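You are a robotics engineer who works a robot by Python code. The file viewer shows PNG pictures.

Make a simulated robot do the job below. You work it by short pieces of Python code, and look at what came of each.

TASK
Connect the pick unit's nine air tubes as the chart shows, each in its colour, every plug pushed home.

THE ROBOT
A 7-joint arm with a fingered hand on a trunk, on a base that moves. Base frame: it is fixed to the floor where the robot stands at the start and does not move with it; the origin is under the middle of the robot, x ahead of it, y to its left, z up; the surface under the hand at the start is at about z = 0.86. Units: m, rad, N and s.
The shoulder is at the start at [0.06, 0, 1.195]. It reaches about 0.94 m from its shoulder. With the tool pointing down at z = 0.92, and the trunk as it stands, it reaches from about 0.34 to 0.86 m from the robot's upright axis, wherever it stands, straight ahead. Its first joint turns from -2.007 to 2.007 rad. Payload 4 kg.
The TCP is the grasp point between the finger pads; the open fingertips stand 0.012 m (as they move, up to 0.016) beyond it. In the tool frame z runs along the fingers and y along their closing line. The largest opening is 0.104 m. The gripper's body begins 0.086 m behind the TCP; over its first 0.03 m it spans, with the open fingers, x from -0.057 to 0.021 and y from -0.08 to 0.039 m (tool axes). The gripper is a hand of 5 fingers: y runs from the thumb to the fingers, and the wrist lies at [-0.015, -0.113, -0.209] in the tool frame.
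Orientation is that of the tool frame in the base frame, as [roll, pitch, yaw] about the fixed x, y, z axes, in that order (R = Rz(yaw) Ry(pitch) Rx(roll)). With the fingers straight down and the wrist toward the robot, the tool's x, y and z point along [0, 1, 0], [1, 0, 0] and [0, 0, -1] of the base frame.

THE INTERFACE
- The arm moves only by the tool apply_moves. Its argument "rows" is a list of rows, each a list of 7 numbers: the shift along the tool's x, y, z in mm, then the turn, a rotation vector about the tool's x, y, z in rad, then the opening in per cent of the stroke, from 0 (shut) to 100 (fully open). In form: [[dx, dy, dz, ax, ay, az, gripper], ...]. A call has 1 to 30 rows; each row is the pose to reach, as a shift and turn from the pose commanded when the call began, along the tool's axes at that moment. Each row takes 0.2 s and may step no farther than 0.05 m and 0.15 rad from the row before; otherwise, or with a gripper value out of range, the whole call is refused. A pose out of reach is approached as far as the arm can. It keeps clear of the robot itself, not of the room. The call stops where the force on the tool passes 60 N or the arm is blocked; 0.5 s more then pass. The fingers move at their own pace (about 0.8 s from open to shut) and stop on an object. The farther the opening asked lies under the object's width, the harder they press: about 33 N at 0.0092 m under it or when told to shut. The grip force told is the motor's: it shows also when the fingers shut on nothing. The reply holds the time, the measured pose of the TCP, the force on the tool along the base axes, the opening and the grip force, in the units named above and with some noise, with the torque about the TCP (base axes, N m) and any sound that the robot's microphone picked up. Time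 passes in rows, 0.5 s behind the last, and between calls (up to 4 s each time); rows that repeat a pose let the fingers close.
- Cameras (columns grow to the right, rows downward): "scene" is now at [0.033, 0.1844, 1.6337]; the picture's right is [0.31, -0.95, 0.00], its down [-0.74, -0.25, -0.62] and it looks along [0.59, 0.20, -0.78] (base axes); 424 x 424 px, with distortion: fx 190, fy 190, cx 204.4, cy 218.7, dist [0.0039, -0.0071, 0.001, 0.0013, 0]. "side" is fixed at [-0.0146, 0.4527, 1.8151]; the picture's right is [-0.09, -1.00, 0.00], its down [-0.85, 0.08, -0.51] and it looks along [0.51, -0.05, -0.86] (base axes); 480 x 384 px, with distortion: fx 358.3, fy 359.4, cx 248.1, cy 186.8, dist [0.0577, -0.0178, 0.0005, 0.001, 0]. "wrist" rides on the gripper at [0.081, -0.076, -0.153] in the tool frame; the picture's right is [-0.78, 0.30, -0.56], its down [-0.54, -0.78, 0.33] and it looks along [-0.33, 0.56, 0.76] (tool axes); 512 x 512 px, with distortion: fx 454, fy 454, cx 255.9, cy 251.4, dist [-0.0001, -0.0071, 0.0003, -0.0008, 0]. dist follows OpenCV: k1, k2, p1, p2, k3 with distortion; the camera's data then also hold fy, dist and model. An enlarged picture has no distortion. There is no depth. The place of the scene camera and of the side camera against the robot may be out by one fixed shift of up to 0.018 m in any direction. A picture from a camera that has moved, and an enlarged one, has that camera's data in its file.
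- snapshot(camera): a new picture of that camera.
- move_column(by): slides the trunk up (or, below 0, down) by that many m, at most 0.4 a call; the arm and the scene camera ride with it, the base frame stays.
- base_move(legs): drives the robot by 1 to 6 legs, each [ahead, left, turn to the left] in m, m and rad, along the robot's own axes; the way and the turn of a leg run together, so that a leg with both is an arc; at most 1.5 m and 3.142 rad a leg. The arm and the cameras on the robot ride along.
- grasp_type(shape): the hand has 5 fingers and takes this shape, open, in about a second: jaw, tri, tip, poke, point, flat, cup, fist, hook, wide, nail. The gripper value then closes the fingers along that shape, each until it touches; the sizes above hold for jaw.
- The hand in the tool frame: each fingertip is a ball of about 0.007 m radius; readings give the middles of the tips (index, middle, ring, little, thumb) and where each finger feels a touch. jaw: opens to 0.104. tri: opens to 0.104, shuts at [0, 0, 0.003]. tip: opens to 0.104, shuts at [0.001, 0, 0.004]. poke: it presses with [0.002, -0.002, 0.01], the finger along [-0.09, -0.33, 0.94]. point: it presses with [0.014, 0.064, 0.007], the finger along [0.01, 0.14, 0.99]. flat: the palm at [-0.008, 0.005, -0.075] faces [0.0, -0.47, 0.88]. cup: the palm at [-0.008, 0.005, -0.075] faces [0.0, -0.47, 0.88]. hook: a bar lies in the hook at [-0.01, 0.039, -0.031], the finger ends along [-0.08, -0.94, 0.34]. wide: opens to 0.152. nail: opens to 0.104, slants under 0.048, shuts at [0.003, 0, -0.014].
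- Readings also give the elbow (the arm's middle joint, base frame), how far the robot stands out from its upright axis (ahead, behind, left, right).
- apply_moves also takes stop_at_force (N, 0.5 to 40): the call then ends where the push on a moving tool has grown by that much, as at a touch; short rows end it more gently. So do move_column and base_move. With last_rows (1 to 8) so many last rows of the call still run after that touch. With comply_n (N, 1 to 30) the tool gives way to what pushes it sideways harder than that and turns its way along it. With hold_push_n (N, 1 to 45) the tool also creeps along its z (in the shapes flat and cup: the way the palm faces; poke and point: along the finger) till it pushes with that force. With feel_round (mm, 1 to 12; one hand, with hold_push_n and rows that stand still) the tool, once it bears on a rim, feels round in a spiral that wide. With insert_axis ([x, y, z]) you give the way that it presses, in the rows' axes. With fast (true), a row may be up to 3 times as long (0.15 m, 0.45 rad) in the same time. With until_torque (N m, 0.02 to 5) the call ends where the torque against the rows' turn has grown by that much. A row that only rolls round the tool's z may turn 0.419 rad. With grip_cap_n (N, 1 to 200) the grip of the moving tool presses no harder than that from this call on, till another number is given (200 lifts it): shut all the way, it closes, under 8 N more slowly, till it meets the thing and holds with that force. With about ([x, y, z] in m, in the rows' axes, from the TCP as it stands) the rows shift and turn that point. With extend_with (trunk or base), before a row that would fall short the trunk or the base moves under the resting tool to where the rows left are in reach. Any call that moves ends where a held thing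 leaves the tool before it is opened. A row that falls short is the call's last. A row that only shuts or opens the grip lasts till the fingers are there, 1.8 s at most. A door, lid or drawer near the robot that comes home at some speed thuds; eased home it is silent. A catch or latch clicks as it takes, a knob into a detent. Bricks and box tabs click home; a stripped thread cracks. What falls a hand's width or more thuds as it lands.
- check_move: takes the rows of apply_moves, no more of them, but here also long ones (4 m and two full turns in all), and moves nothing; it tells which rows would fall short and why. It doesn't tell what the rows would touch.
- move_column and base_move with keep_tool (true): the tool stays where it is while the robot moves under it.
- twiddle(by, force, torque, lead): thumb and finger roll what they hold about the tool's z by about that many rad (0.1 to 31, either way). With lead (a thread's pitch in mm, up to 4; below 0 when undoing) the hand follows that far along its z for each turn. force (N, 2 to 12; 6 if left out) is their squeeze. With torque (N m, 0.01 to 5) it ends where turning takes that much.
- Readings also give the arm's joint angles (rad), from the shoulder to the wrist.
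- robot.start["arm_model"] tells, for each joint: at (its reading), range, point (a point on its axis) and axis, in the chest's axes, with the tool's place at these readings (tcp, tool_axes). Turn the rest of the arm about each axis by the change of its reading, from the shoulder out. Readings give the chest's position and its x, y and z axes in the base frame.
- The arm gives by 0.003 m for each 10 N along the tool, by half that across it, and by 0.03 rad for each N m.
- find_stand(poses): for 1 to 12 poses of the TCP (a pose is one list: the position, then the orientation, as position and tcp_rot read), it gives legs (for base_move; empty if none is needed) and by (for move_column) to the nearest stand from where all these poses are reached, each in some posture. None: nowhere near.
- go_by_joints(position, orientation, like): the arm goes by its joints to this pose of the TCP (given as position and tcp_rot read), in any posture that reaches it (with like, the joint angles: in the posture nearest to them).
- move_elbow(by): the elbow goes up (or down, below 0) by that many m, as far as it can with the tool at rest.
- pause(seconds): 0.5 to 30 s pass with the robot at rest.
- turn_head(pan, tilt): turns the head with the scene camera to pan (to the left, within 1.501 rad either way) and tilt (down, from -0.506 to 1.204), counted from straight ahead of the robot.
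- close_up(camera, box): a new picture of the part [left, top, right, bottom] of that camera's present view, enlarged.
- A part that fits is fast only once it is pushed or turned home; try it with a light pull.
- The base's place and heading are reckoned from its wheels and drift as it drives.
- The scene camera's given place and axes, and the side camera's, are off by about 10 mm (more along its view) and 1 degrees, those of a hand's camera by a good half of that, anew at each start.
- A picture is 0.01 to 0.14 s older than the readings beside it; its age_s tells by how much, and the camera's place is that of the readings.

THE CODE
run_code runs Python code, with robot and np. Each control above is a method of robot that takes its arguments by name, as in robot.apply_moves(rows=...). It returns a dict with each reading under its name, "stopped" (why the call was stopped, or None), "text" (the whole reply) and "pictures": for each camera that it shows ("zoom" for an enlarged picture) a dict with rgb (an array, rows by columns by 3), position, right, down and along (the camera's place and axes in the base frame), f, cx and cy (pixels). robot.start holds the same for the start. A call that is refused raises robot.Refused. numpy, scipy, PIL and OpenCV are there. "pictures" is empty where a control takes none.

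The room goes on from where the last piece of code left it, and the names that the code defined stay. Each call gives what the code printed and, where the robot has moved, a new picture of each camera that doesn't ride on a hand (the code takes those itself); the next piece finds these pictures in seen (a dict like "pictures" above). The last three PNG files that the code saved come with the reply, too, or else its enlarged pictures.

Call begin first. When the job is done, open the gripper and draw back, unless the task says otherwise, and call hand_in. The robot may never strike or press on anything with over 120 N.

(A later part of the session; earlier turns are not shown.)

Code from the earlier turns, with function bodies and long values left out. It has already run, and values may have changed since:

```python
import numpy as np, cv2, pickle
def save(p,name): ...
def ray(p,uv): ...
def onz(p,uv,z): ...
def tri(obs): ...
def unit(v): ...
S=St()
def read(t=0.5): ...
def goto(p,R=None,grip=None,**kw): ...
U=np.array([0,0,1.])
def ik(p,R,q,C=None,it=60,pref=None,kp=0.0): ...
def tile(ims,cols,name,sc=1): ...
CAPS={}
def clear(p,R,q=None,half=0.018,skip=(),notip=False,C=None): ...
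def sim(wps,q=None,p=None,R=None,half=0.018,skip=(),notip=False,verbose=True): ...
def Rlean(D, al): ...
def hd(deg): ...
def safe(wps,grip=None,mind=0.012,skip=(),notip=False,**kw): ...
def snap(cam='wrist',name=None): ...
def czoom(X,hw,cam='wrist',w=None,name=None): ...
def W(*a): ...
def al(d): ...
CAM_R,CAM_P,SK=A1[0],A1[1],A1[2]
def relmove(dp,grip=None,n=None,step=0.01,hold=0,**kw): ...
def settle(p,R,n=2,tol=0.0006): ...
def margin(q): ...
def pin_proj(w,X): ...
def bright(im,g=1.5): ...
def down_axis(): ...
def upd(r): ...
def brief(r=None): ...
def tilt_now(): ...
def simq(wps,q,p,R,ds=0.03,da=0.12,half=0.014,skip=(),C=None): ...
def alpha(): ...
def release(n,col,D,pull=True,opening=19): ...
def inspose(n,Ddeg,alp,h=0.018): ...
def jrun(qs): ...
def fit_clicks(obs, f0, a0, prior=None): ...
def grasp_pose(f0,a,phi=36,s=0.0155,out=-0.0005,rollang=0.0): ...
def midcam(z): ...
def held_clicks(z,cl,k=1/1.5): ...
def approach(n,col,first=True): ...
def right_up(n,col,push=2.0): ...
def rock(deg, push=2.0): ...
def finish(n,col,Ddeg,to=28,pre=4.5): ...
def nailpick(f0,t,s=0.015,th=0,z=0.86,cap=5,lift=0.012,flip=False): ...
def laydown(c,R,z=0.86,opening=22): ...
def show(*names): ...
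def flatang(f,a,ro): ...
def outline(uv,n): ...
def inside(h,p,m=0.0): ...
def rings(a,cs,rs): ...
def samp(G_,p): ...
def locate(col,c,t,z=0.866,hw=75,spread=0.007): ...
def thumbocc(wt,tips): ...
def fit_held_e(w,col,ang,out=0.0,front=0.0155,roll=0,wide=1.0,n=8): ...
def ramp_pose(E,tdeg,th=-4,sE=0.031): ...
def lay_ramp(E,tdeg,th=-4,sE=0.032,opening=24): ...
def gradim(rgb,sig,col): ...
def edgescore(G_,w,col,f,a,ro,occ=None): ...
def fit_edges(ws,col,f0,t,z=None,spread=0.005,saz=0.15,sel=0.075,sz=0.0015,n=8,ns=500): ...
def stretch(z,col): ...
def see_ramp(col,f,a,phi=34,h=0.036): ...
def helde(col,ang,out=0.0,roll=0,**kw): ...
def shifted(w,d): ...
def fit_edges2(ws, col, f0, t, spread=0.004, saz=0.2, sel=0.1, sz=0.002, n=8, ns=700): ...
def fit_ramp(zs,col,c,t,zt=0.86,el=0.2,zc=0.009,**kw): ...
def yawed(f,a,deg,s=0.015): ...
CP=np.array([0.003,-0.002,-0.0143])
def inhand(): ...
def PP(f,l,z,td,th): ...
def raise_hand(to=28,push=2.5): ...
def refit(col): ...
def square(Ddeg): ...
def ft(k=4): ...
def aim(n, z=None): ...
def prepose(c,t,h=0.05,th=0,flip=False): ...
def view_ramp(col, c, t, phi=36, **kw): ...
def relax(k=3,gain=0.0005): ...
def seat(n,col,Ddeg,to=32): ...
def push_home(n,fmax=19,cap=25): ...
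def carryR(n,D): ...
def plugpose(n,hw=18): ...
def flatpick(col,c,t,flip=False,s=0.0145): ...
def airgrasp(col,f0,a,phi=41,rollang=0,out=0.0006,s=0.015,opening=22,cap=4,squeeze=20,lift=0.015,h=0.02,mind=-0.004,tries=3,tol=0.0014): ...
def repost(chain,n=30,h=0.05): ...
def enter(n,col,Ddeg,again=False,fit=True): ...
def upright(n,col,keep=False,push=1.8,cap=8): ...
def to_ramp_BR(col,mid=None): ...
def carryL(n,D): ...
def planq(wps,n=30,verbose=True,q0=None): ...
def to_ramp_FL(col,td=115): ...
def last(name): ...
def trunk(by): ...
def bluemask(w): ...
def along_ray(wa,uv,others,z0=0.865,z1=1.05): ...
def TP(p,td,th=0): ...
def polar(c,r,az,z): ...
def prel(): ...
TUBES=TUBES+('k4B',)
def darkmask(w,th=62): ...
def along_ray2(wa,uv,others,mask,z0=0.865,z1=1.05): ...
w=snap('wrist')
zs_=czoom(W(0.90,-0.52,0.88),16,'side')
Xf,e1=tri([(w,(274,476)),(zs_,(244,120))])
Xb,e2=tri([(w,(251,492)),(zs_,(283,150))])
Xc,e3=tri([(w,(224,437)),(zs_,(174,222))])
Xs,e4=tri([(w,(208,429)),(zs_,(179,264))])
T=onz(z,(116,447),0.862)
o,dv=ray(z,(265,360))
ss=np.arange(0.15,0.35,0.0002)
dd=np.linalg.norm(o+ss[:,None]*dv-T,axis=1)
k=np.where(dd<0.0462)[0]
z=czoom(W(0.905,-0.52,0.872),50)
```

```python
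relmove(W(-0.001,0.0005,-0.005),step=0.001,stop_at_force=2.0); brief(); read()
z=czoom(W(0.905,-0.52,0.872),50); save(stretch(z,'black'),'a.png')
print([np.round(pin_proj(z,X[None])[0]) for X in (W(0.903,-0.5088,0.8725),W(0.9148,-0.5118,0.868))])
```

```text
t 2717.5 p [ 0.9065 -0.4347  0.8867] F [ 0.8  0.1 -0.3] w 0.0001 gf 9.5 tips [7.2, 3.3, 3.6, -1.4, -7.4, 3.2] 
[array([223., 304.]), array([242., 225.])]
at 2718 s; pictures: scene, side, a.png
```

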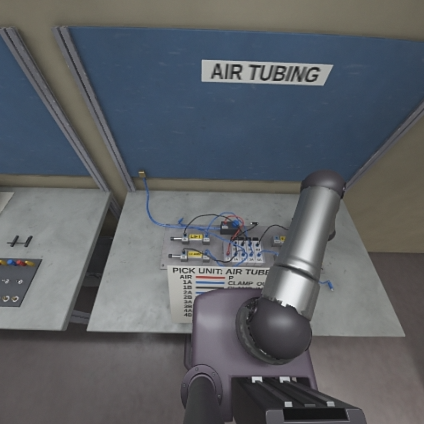

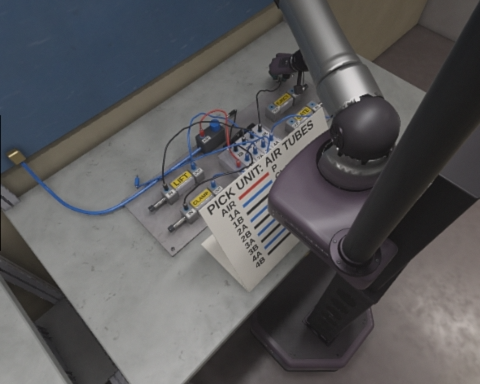

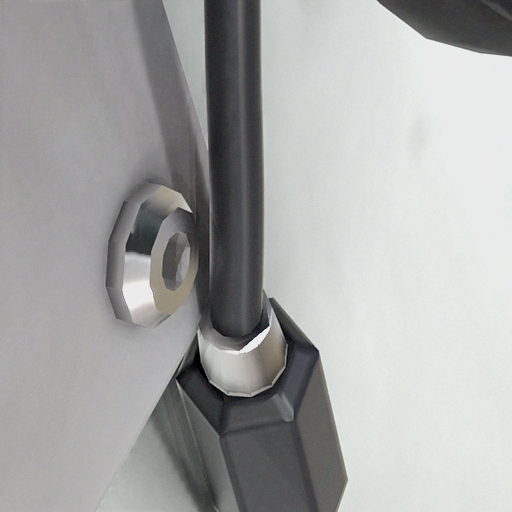

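```python
relmove(W(0,0.002,-0.0005),n=1,hold=1)
relmove(0*U,grip=12,n=1,hold=2); relmove(0*U,grip=26,n=1,hold=2)
z0=czoom(W(0.905,-0.52,0.872),60)
relmove(0.09*U,step=0.008,stop_at_force=2.0); brief()
safe([PP(0.905,-0.53,0.99,-85,0)],mind=0.01,skip=TUBES)
upd(robot.grasp_type(shape='nail')); S.g=100; relmove(0*U,grip=22,n=1,hold=2)
w=snap('wrist'); tile([stretch(z0,'black'),bright(w['rgb'],1.2),bright(czoom(W(0.85,-0.38,0.9),60,'side'),1.3)],3,'a.png')
```

```text
t 2725.0 p [ 0.9064 -0.4336  0.9756] F [-0.6  0.  -0.3] w 0.0272 gf 0.0 tips [6.6, 21.1, 4.1, -0.4, -21.1, 2.1]
at 2730 s; pictures: scene, side, a.png
```

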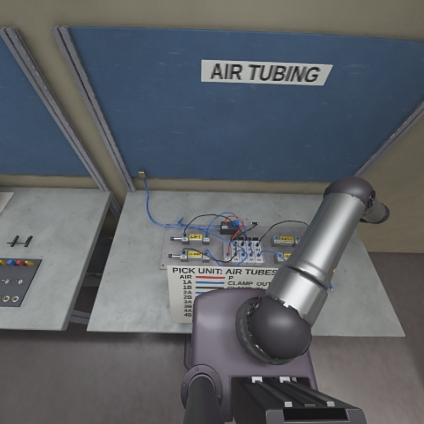

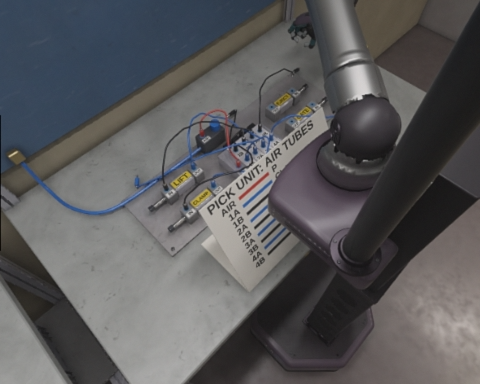

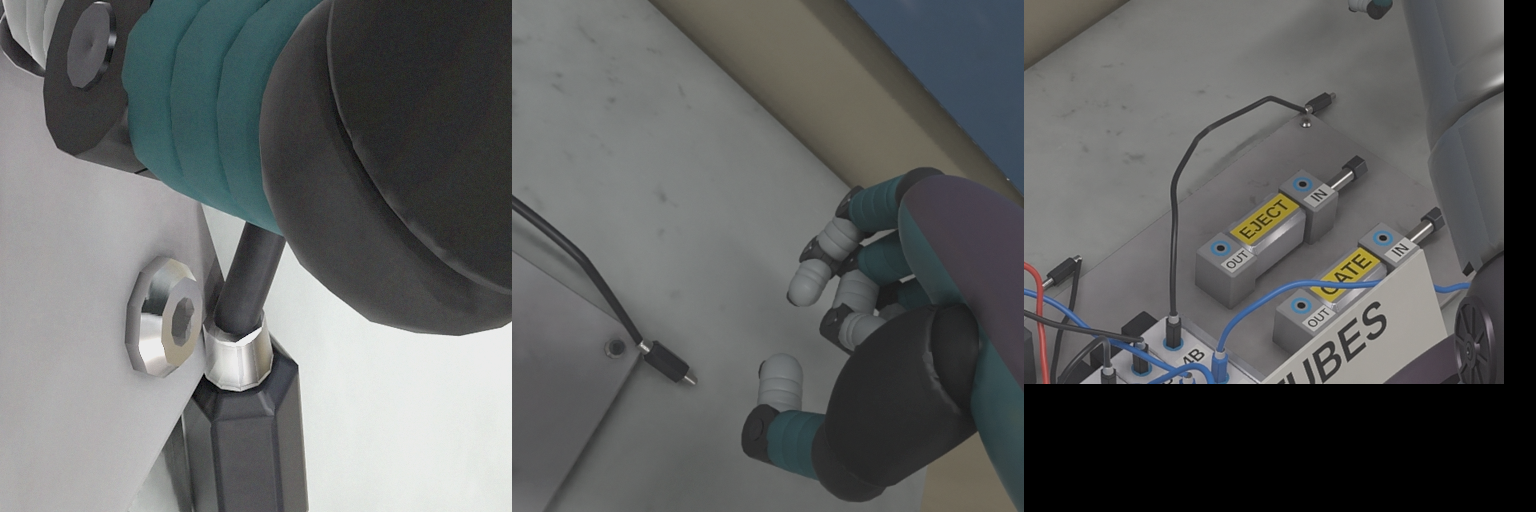

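```python
c=onz(w,(154,362),0.869); t=unit((onz(w,(182,384),0.863)-onz(w,(132,345),0.872))*[1,1,0]); print(c,np.degrees(np.arctan2(t[1],t[0])))
CAPS['k4B']=[(W(0.7816,-0.192,0.95),W(0.80,-0.22,1.0),0.003)]
a0=unit(t-0.2*U); pg,Rg,nr=grasp_pose(c+0.0135*a0,a0,phi=40)
safe([(pg-0.04*nr+0.004*t,Rg)],mind=0.0,ds=0.015)
f1,a1,fl,ims=view_ramp('black',c,t)
tile(ims,2,'a.png')
```

```text
[ 0.908  -0.5264  0.869 ] -90.40518112104004
ramp f [ 0.9094 -0.5397  0.8664] az -87.8 el -12.6 mid z 0.8698 flat -25 score 0.74 shift [ 1.1 -0.9]
at 2735 s; pictures: scene, side, a.png
```

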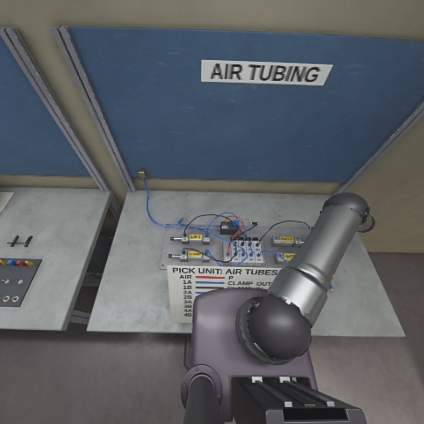

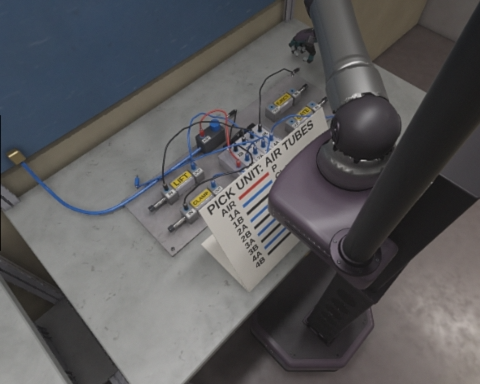

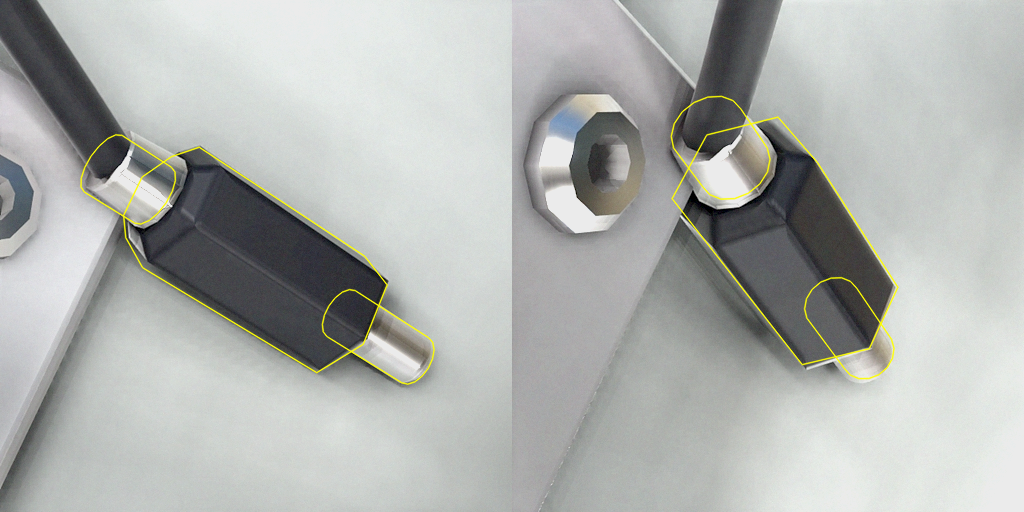

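```python
ok,ims=airgrasp('black',f1,a1,phi=41,rollang=-5,out=0.0006)
print(ok); tile(ims,len(ims),'a.png')
n='GATE_OUT'
for Dd in (-30,-45,-60,-75,-90):
    out=[]
    for alp,h in ((49,-0.004),(32,-0.012)):
        R=Rlean(hd(Dd),al(alp)); p=SK[n]+(0.027+h)*U-R@CP; q,e=ik(p,R,np.array([0.4,1.4,-0.5,1.5,-1.7,-1.5,1.1]),it=80); out.append((round(margin(q),2),[c for c in clear(p,R,q,half=0.012,skip=TUBES[:-2]) if c[1].startswith('plug') or c[2] not in ('tip',)][:3]))
    print(Dd,out)
```

```text
left over 1.6 mm
t 2743.7 p [ 0.9114 -0.5334  0.8607] F [-0.3 -0.1  0.3] w 0.0092 gf 3.0 tips [3.1, 10.3, -13.6, 2.3, -14.3, -15.3] i[3, 5, -13] t[3, -8, -11]
held: angle 38.2 yaw 3.0 out 2.2 y 0.7 front 16.3 roll -15 score 0.45 tip [-17.8   0.2   4.9]
t 2747.4 p [ 0.9104 -0.5335  0.8594] F [-0.3 -0.   0.2] w 0.0086 gf 3.5 tips [3.3, 9.7, -14.4, 2.9, -13.9, -15.1] i[2, 5, -15] t[2, -7, -12]
held: angle 38.7 yaw 2.1 out 0.3 y 0.1 front 14.0 roll 1 score 0.47 tip [-17.1  -0.9   2.1]
t 2748.5 p [ 0.9105 -0.5337  0.8597] F [-0.2 -0.2  1.1] w 0.0069 gf 20.2 tips [3.7, 9.4, -14.0, 3.0, -13.4, -15.0] i[1, 5, -10] t[2, -7, -9]
t 2749.5 p [ 0.9099 -0.5342  0.872 ] F [0.1 0.  0. ] w 0.0067 gf 20.0 tips [3.5, 10.6, -12.7, 3.0, -13.4, -15.0] i[1, 3, -10] t[0, -8, -10]
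held: angle 38.3 yaw 2.3 out 1.2 y 0.2 front 15.3 roll -12 score 0.68 tip [-17.7  -0.7   3.6]
True
-30 [(0.22, [(-0.0002, 'EJECT_OUT', 'knuckle'), (0.003, 'EJECT', 'knuckle'), (0.0312, 'b4A', 'thumb')]), (0.45, [(0.0078, 'EJECT_OUT', 'knuckle'), (0.0098, 'EJECT', 'knuckle'), (0.0326, 'b4A', 'thumb')])]
-45 [(0.28, [(0.0039, 'EJECT_OUT', 'knuckle'), (0.0058, 'EJECT', 'knuckle'), (0.0128, 'GATE_OUT', 'knuckle')]), (0.49, [(0.0105, 'EJECT_OUT', 'knuckle'), (0.0116, 'EJECT', 'knuckle'), (0.0231, 'b4A', 'thumb')])]
-60 [(0.34, [(0.0109, 'GATE', 'knuckle'), (0.0123, 'EJECT', 'knuckle'), (0.0129, 'GATE_OUT', 'knuckle')]), (0.55, [(0.0114, 'b4A', 'thumb'), (0.0166, 'EJECT', 'knuckle'), (0.0199, 'EJECT_OUT', 'knuckle')])]
-75 [(0.41, [(0.0039, 'GATE', 'knuckle'), (0.0058, 'b4A', 'thumb'), (0.0224, 'EJECT', 'knuckle')]), (0.63, [(0.0006, 'b4A', 'thumb'), (0.0255, 'EJECT', 'knuckle'), (0.0284, 'EJECT_OUT', 'knuckle')])]
-90 [(0.49, [(-0.0057, 'b4A', 'thumb'), (0.0003, 'GATE', 'knuckle'), (0.0211, 'GATE_IN', 'palm')]), (0.7, [(-0.0074, 'b4A', 'thumb'), (0.0276, 'GATE_IN', 'knuckle'), (0.0305, 'EJECT_OUT', 'idx')])]
at 2750 s; pictures: scene, side, a.png
```

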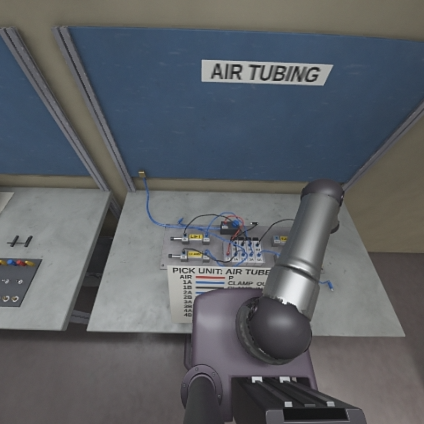

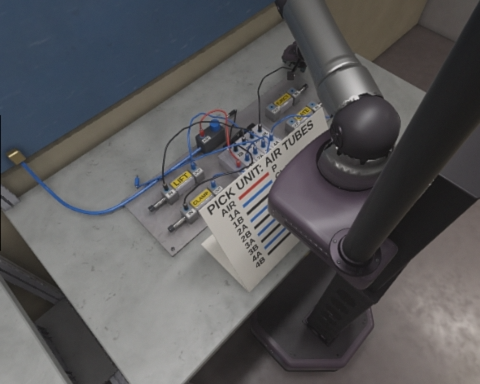

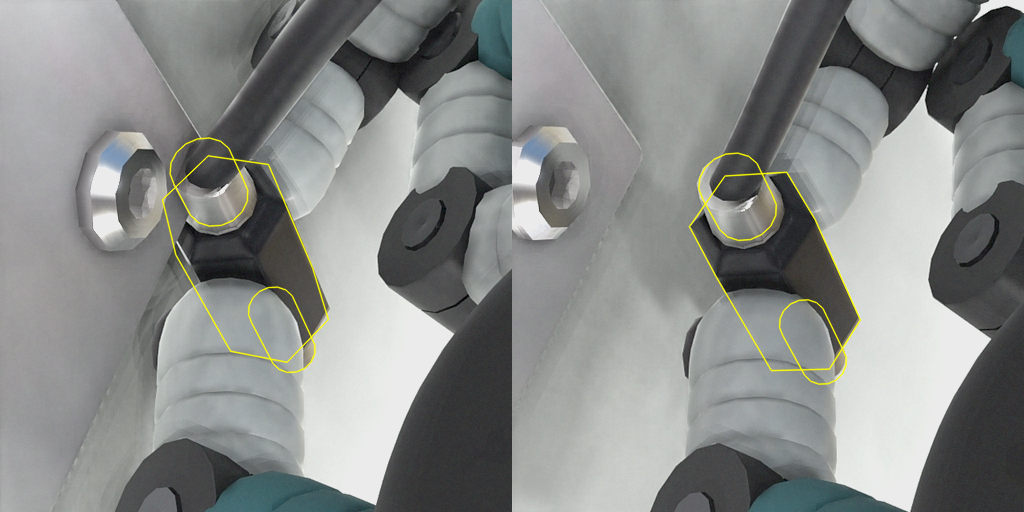

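```python
D=-57
p1,R1=inspose(n,D,50,0.018)
w1=[PP(0.89,-0.52,0.96,-88,20),PP(0.76,-0.48,1.06,-85,-10),PP(0.69,-0.42,1.07,-70,-35),(W(p1[0]-0.005,p1[1]-0.04,1.03),R1)]
w2=[(p1+0.025*U,R1),(p1,R1)]
sim(w1+w2,skip=TUBES)
safe(w1,mind=0.002,ds=0.015,stop_at_force=2.5,skip=TUBES); brief()
tile([bright(snap('wrist')['rgb'],1.2),bright(czoom(W(0.8,-0.25,0.97),60,'side'),1.3),bright(czoom(W(0.8,-0.22,0.95),40,'scene'),1.3)],3,'a.png')
```

```text
sim err 0.0000 margin 0.31 q [ 0.7   1.41 -0.36  1.28 -2.1  -1.56  1.31] [(0.0269, 'EJECT', 'knuckle'), (0.0279, 'plate', 'tip'), (0.0287, 'EJECT_OUT', 'knuckle'), (0.0293, 'GATE', 'knuckle')]
t 2768.6 p [ 0.7242 -0.3265  1.0312] F [-0.9 -0.3 -0.8] w 0.0052 gf 8.6 tips [5.2, 8.6, -13.5, 3.0, -13.4, -15.0] i[3, 5, -11] t[2, -9, -12]
at 2769 s; pictures: scene, side, a.png
```

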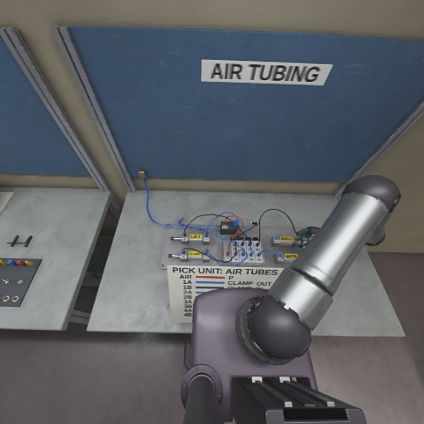

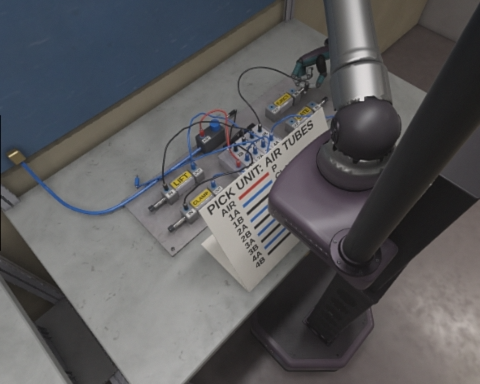

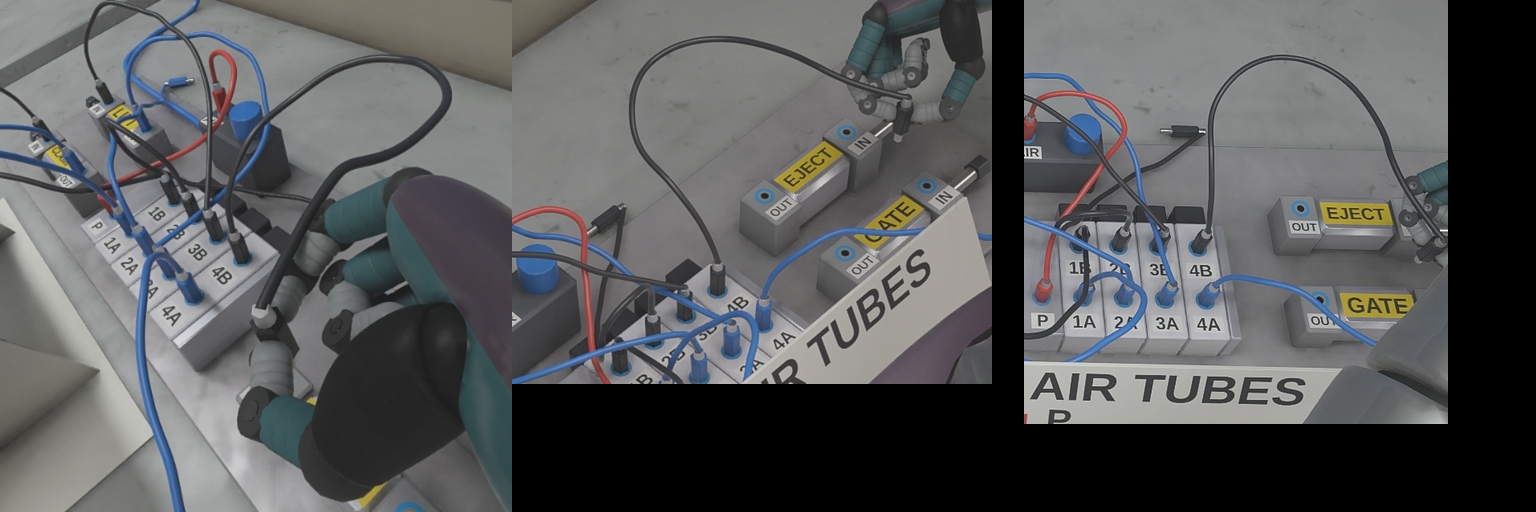

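```python
safe(w2,mind=0.002,ds=0.012,stop_at_force=2.5,skip=TUBES); brief()
i0=refit('black'); print(tilt_now())
tile([i0,bright(czoom(W(0.8,-0.25,0.97),60,'side'),1.3),bright(snap('wrist')['rgb'],1.2)],3,'a.png')
```

```text
t 2773.1 p [ 0.73   -0.2873  0.9487] F [-0.4 -0.8 -0.2] w 0.0052 gf 9.1 tips [5.2, 8.6, -13.5, 3.0, -13.4, -15.0] i[3, 5, -11] t[1, -8, -10]
held: angle 36.9 yaw 2.9 out 1.9 y 0.5 front 16.6 roll -10 score 0.67 tip [-18.7  -0.1   4.4]
[ 4.1928 -0.8874]
at 2773 s; pictures: scene, side, a.png
```

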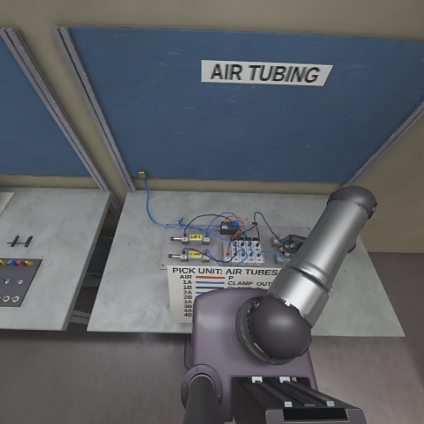

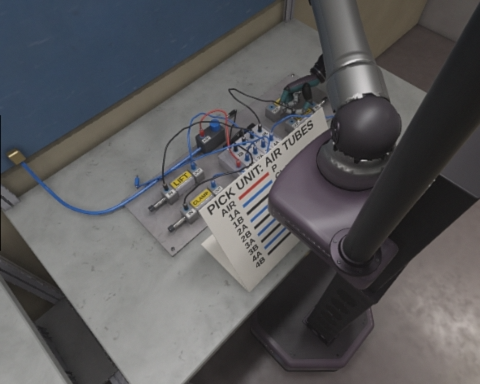

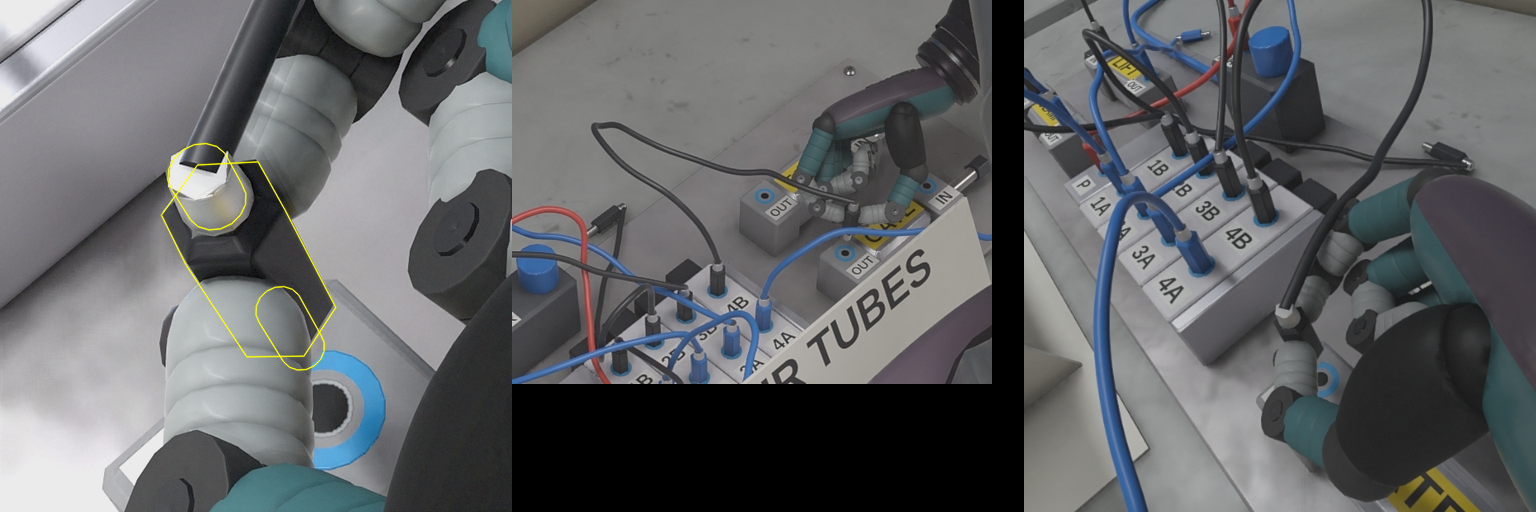

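```python
i0=helde('black',37.5,out=0.0012,front=0.0152,wide=0.6)
ok,ims=enter(n,'black',D,fit=False); brief()
if ok:
    ok2,ims2=upright(n,'black'); print(ok2); prel()
    tile(ims[-1:]+plugpose(n),3,'a.png')
else: tile(ims,len(ims),'a.png')
```

```text
held: angle 37.1 yaw 3.4 out 1.7 y 0.3 front 16.0 roll -13 score 0.67 tip [-18.3  -0.    3.9]
  hole off [ 0.6 -0.8] score 0.68 tip->hole [  0.7  -0.6 -17.5] tilt [ 2.  -2.5]
  hole off [ 1.  -0.2] score 0.49 tip->hole [-0.1  0.7 -7.8] tilt [ 1.9 -2.6]
  hole off [-0.4  0.1] score 0.44 tip->hole [-1.2 -1.1 -0.6] tilt [ 1.9 -2.6]
STOPPED stopped in row 7: touch
t 2778.6 p [ 0.7304 -0.2844  0.9274] F [-0.3  0.4 -0.6] w 0.0052 gf 12.0 tips [4.2, 9.1, -12.5, 3.0, -13.4, -15.0] i[0, 4, -10] t[2, -8, -11]
  hole off [ 0.4 -0. ] score 0.34 tip->hole [-0.7 -0.3  2.7] tilt [ 1.9 -2.6]
  hole off [ 0.4 -0. ] score 0.33 tip->hole [-0.7 -0.3  2.7] tilt [ 1.9 -2.6]
entered
t 2778.6 p [ 0.7304 -0.2844  0.9274] F [-0.3  0.4 -0.6] w 0.0052 gf 12.0 tips [4.2, 9.1, -12.5, 3.0, -13.4, -15.0] i[0, 4, -10] t[2, -8, -11]
STOPPED stopped in row 5: touch
t 2781.1 p [ 0.7295 -0.2862  0.9269] F [0.7 0.6 0.1] w 0.006 gf 5.8 tips [3.4, 10.3, -13.0, 3.5, -13.3, -15.3] i[3, 5, -11] t[3, -7, -12]
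  hole off [ 1.1 -1.4] score 0.28 tip->hole [ 0.7 -1.4  3.5] tilt [-2.   0.7]
False
pinch rel [-0.5 -0.2 25. ] alongD -0.1 alongY -0.5
at 2781 s; pictures: scene, side, a.png
```

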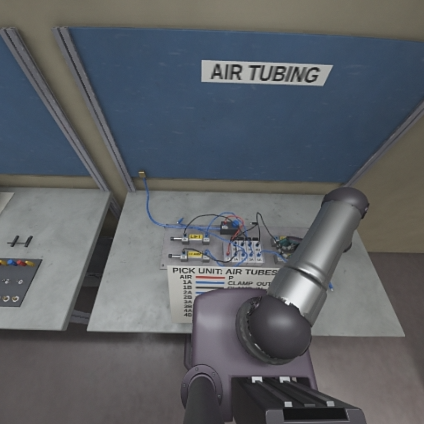

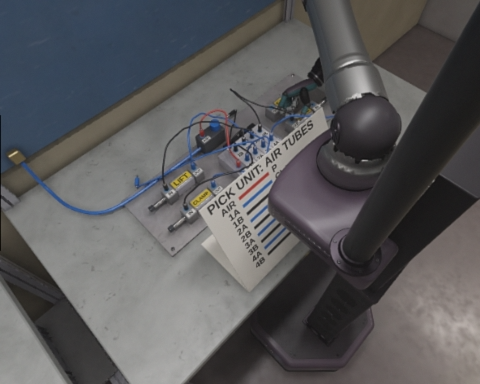

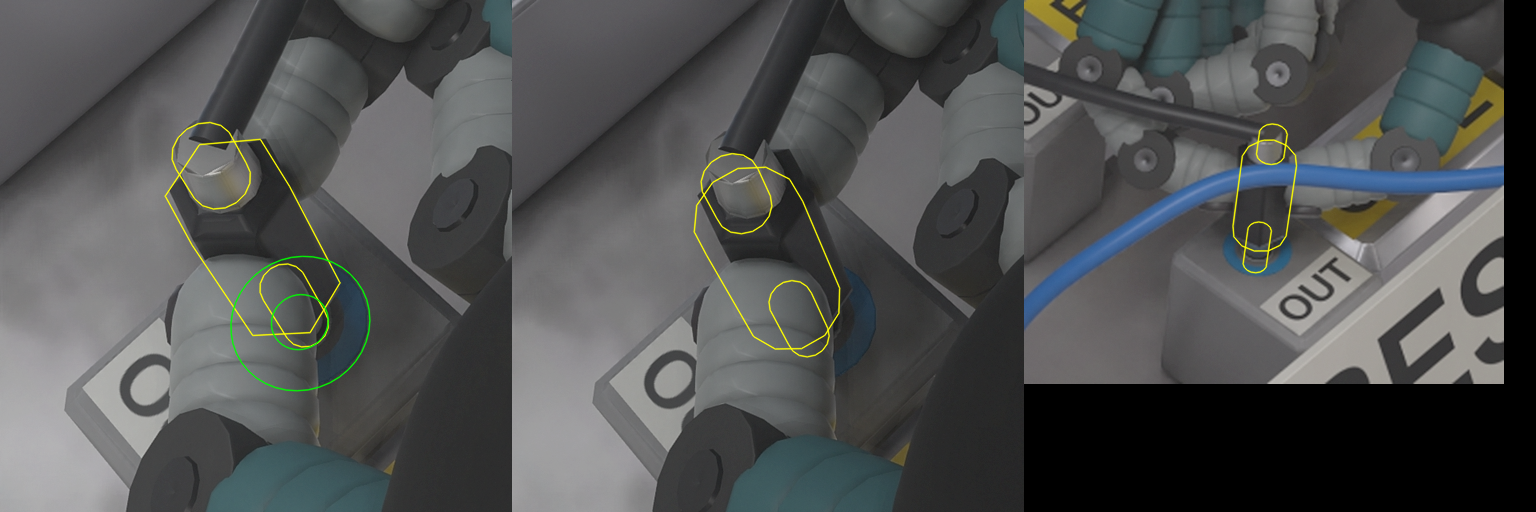

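```python
relmove(0.0006*hd(D)-0.0005*hd(D+90),n=1,hold=1,hold_push_n=2.0,insert_axis=down_axis()); S.hoff=np.zeros(3); aim(n)
raise_hand(35,push=2.0); brief(); relax(1); brief(); prel()
tile(plugpose(n),2,'a.png')
```

```text
t 2783.6 p [ 0.7319 -0.2875  0.9251] F [1.4 2.6 3. ] w 0.0059 gf 7.6 tips [2.7, 9.8, -11.9, 2.5, -12.6, -14.8] i[0, 4, -8] t[3, -7, -14]
t 2784.8 p [ 0.732  -0.2875  0.925 ] F [1.1 2.3 1.5] w 0.0059 gf 7.7 tips [2.7, 9.8, -11.9, 2.5, -12.6, -14.8] i[0, 5, -8] t[4, -7, -14]
pinch rel [ 0.6  1.1 23.7] alongD -0.6 alongY 1.1
at 2785 s; pictures: scene, side, a.png
```

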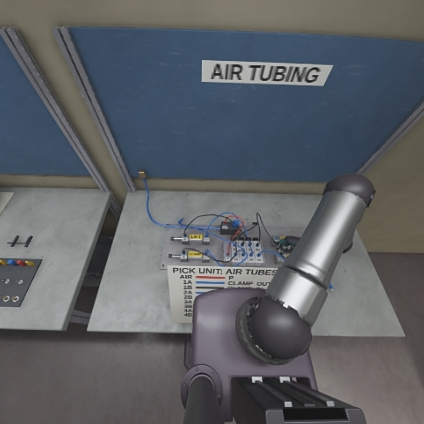

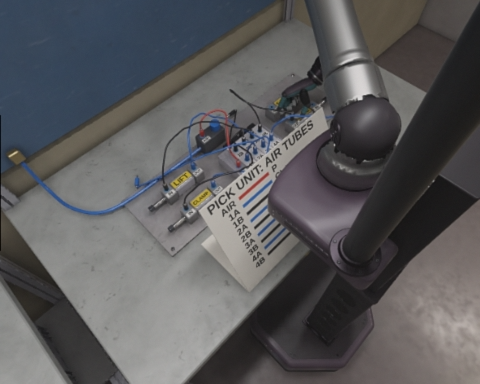

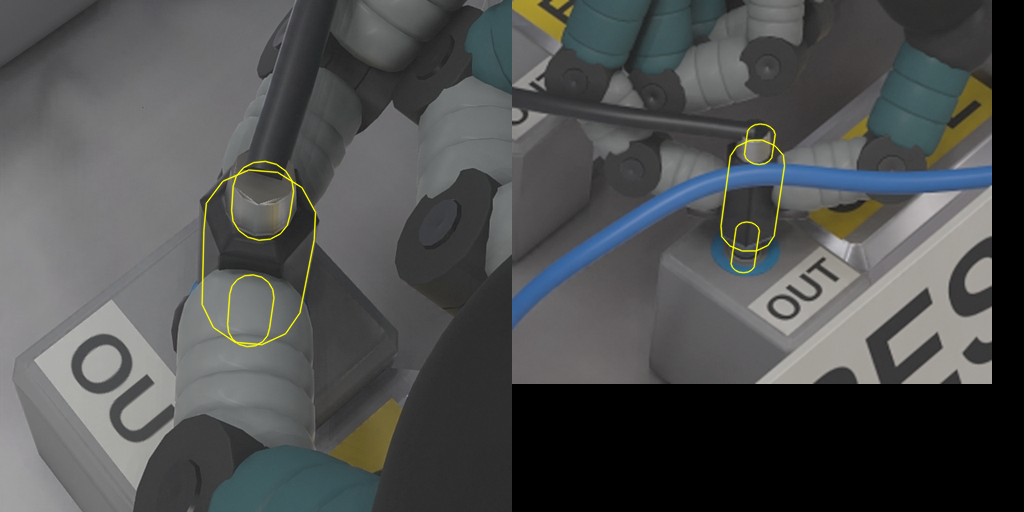

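```python
ok=push_home(n,fmax=17); brief()
tile(plugpose(n),2,'a.png')
```

```text
>> heard: snap
push [(22.1, 4.4), (21.6, 6.9), (21.0, 9.6), (20.7, 12.6), (16.7, 7.9), (15.9, 6.9), (15.7, 8.2), (13.3, 10.1), (14.6, 9.9), (12.8, 11.6)] snap
t 2795.1 p [ 0.7322 -0.2886  0.9127] F [ 0.2 -0.5 11.6] w 0.0052 gf 24.7 tips [4.4, 8.1, -13.9, 3.6, -11.3, -14.2] i[0, 4, -9] t[0, -8, -8]
at 2795 s; pictures: scene, side, a.png
```

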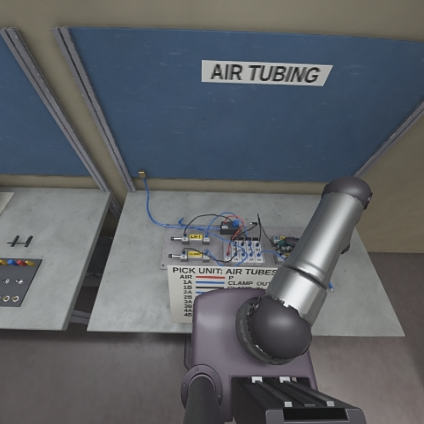

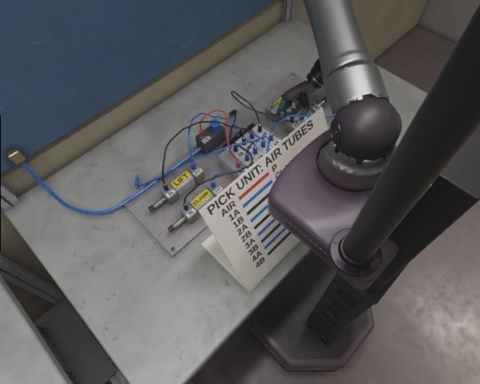

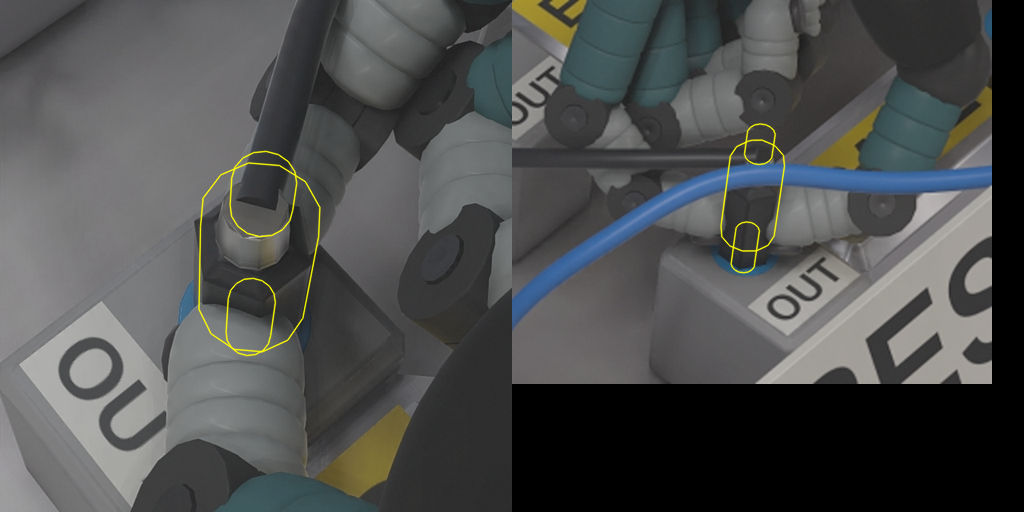

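```python
relmove(-0.001*U,n=1,hold=2); brief()
release(n,'black',hd(-60))
safe([(S.p+0.05*U+0.06*hd(-70),S.R)],mind=-0.004,skip=TUBES); brief()
i1=bright(czoom(W(0.8,-0.25,0.97),55,'side'),1.3); i2=bright(czoom(W(0.8,-0.22,0.95),40,'scene'),1.3)
wps=[PP(0.68,-0.50,1.05,-95,-10),PP(0.60,-0.53,1.0,-110,0)]
safe(wps,mind=0.01,grip=26)
w=snap('wrist'); tile([i1,i2,bright(w['rgb'],1.2)],3,'a.png')
```

```text
t 2795.8 p [ 0.7322 -0.2886  0.9127] F [ 0.1  0.3 13.1] w 0.0052 gf 25.6 tips [4.4, 8.1, -13.9, 3.6, -11.3, -14.2] i[0, 4, -9] t[0, -8, -7]
pull -2.9 N, rose -1.0 mm
t 2809.3 p [ 0.7724 -0.3767  1.0307] F [ 0.1  0.2 -0.1] w 0.0198 gf 0.0 tips [2.6, 16.9, -12.4, 2.0, -18.1, -15.5]
at 2812 s; pictures: scene, side, a.png
```

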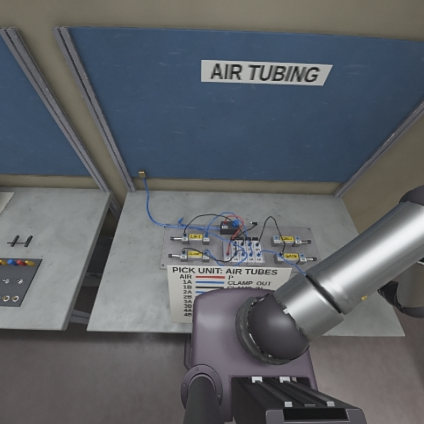

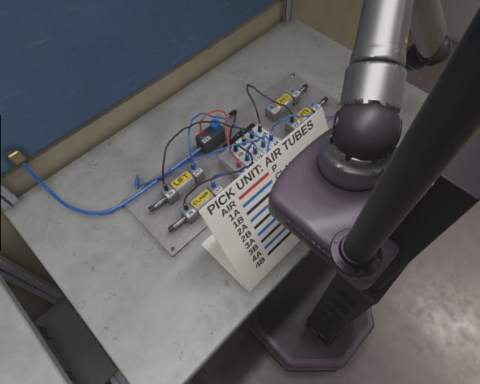

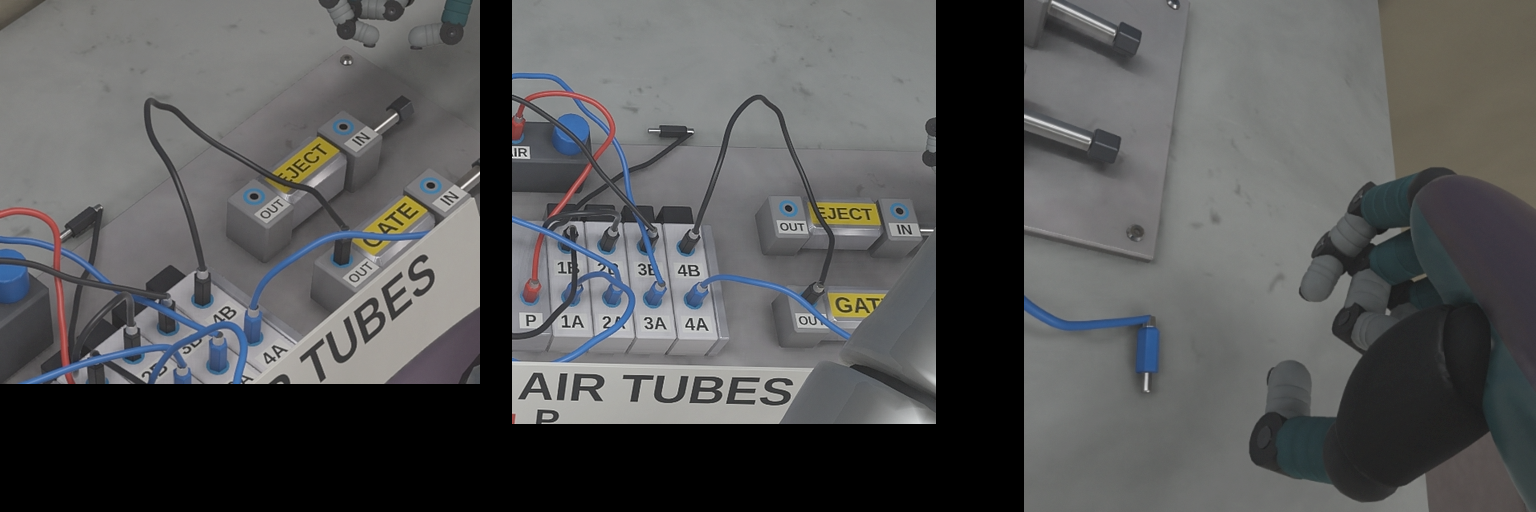

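```python
CAPS['k4B']=[(W(0.7816,-0.192,0.95),W(0.85,-0.22,1.08),0.003),(W(0.85,-0.22,1.08),W(0.734,-0.294,0.96),0.003)]
c=onz(w,(124,350),0.866); t=hd(-176); p,R=prepose(c,t); print(c)
wps=[(p+0.04*U,R),(p,R)]; sim(wps,skip=TUBES); print(simq(wps,S.q,S.p,S.R))
safe(wps,mind=0.002,skip=TUBES)
f0,t1,sc,im=locate('blue',c,t); wB=snap('wrist'); tile([im,bright(wB['rgb'],1.2)],2,'a.png'); print(S.q)
```

```text
[ 0.6114 -0.5141  0.866 ]
sim err 0.0000 margin 0.69 q [ 0.65  1.3  -0.52  1.88 -0.09 -0.48  0.91] [(0.036, 'table', 'tip'), (0.06, 'carriage', 'upper'), (0.0765, 'plate', 'tip'), (0.1006, 'chart', 'forearm')]
(np.float64(6.711735156922894e-06), 0.6910315998961203, np.float64(0.09665278996991145), np.float64(0.43667968700424614), array([ 0.6547,  1.2933, -0.5136,  1.8806, -0.0804, -0.4776,  0.8966]))
lying [ 0.5984 -0.5161  0.866 ] az -175.1 score 0.72
[ 0.67   1.295 -0.503  1.874 -0.073 -0.483  0.878]
at 2815 s; pictures: scene, side, a.png
```

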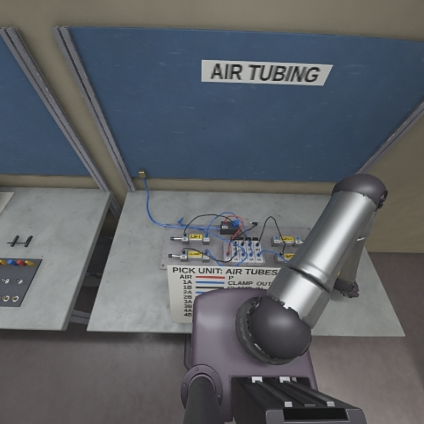

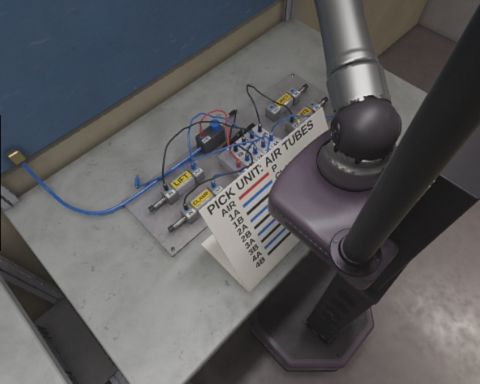

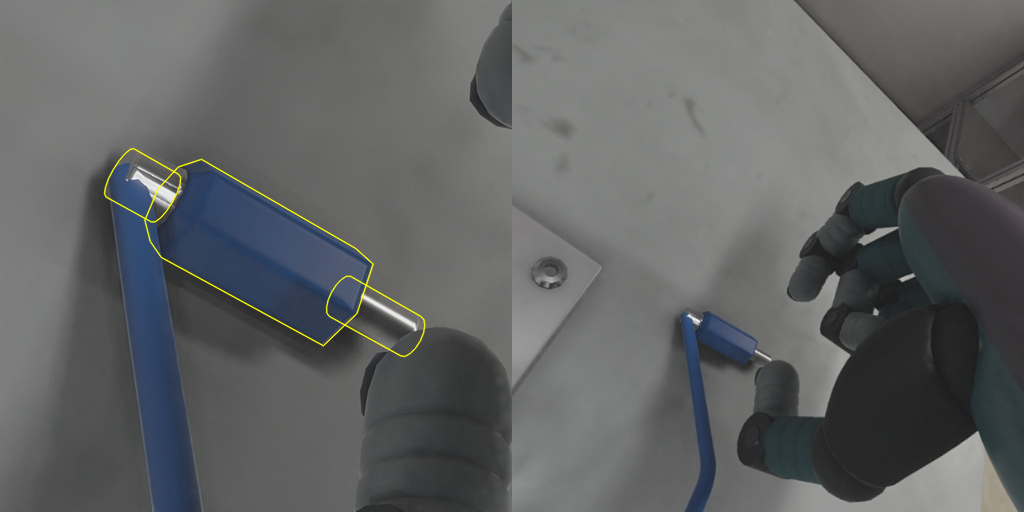

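```python
m=bluemask(wB)
for v in (380,400,420,440,460,480,500):
    us=np.where(m[v,160:225])[0]+160
    if len(us): print(v,us.mean(),along_ray2(wB,(us.mean(),v),[w],bluemask,z0=0.861))
print(f0-0.034*t1)
```

```text
380 183.5 [([0.6209, -0.4872, 0.8817], 0.0065)]
400 185.5 [([0.6183, -0.4803, 0.8855], 0.007)]
420 187.5 [([0.6159, -0.4738, 0.889], 0.007)]
440 190.0 [([0.614, -0.4676, 0.8935], 0.006)]
460 191.5 [([0.6122, -0.462, 0.8967], 0.0065)]
500 190.5 [([0.6124, -0.4507, 0.907], 0.006)]
[ 0.6323 -0.5132  0.866 ]
at 2815 s; pictures: none, as the robot has not moved
```

```python
FRC=onz(wB,(90,268),0.867); print('FR corner',FRC)
G0=W(0.6125,-0.460,0.898); td=-88
safe([(S.p+0.08*U,S.R),TP(G0+0.085*U,td)],mind=0.005,skip=TUBES)
upd(robot.grasp_type(shape='jaw')); S.g=100
relmove(0*U,grip=24,n=1,hold=2,grip_cap_n=8)
goto(*TP(G0+0.05*U,td),ds=0.02); settle(*TP(G0+0.05*U,td))
goto(*TP(G0+0.002*U,td),ds=0.005,stop_at_force=2.5); brief()
z=czoom(G0,90); im=bright(z,1.3).copy()
for X in (G0,S.p): 
    u,v=pin_proj(z,X[None])[0]; cv2.circle(im,(int(u),int(v)),4,(255,255,0),1)
save(im,'a.png'); print(S.q)
```

```text
FR corner [ 0.6705 -0.5097  0.867 ]
t 2827.2 p [ 0.6138 -0.459   0.9002] F [-0.3  0.4  0.7] w 0.0265 gf 0.1 tips [5.0, 20.0, 4.4, 0.0, -21.4, 3.2] 
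[ 1.002  1.246 -0.45   1.744 -1.417 -1.016  0.389]
at 2827 s; pictures: scene, side, a.png
```

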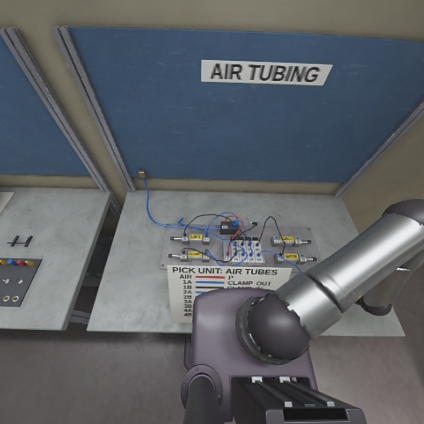

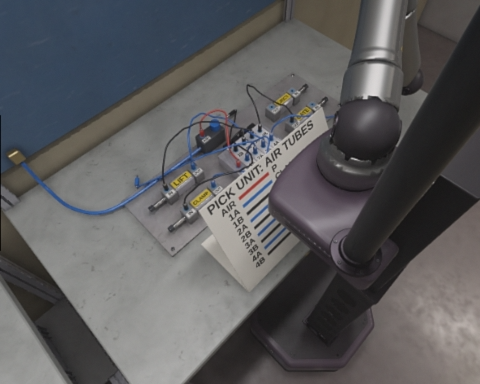

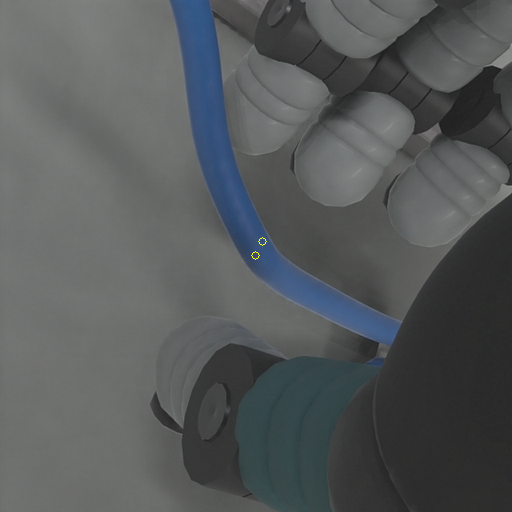

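```python
relmove(-0.003*U,step=0.002,stop_at_force=2.5)
relmove(0*U,grip=0,n=1,hold=6,grip_cap_n=8); brief()
relmove(0.075*U,step=0.01,stop_at_force=2.5); brief()
safe([TP(W(0.678,-0.485,0.972),-78,12)],mind=0.005,ds=0.012,da=0.06,stop_at_force=2.5,skip=TUBES); brief(); read()
w=snap('wrist'); zc=czoom(W(0.68,-0.54,0.90),20,'scene')
tile([bright(w['rgb'],1.2),bright(zc,1.4)],2,'a.png')
```

```text
t 2830.4 p [ 0.6127 -0.4583  0.8982] F [ 0.  -0.   0.1] w 0.0001 gf 8.2 tips [5.8, 0.5, 3.9, 0.3, -9.6, 3.6] 
t 2834.0 p [ 0.6134 -0.4575  0.9728] F [0.1 0.4 0.1] w 0.0001 gf 8.1 tips [5.8, 0.5, 3.9, 0.1, -8.9, 4.4] 
t 2837.5 p [ 0.6772 -0.4849  0.9712] F [-1.2 -0.5  0.3] w 0.0001 gf 8.9 tips [5.8, 0.5, 3.9, -1.1, -8.7, 3.8]
at 2839 s; pictures: scene, side, a.png
```

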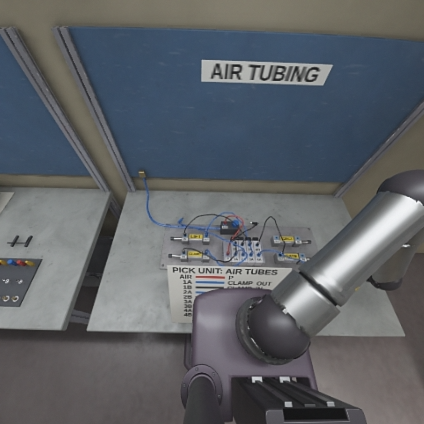

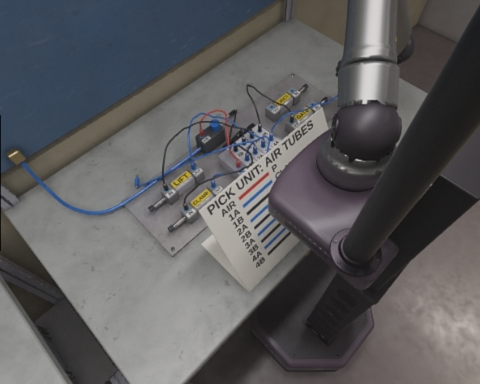

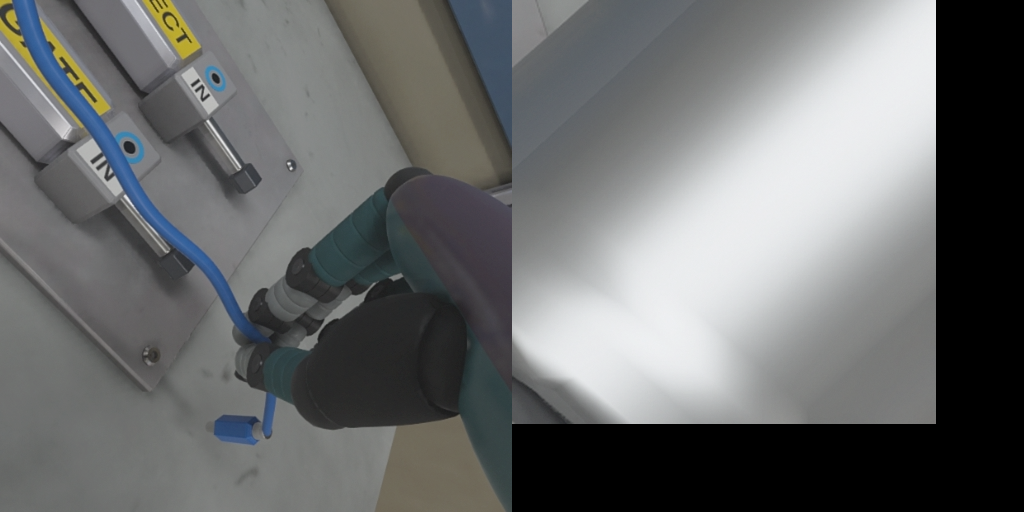

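```python
def hangpos(w,uf,ut,Lp=0.0462):
    o,d1=ray(w,uf); _,d2=ray(w,ut)
    A=np.array([d1,-d2]).T; s,res,_,_=np.linalg.lstsq(A,Lp*U,rcond=None); return o+s[0]*d1,o+s[1]*d2
z=czoom(hangpos(w,(266,431),(206,427))[0]-0.02*U,50); save(bright(z,1.4),'a.png')
Xf,Xt=hangpos(w,(266,431),(206,427)); print(Xf,Xt,np.linalg.norm(Xf-S.p))
```

```text
[ 0.6702 -0.539   0.9367] [ 0.6697 -0.5393  0.8905] 0.06462105751526277
at 2839 s; pictures: a.png
```

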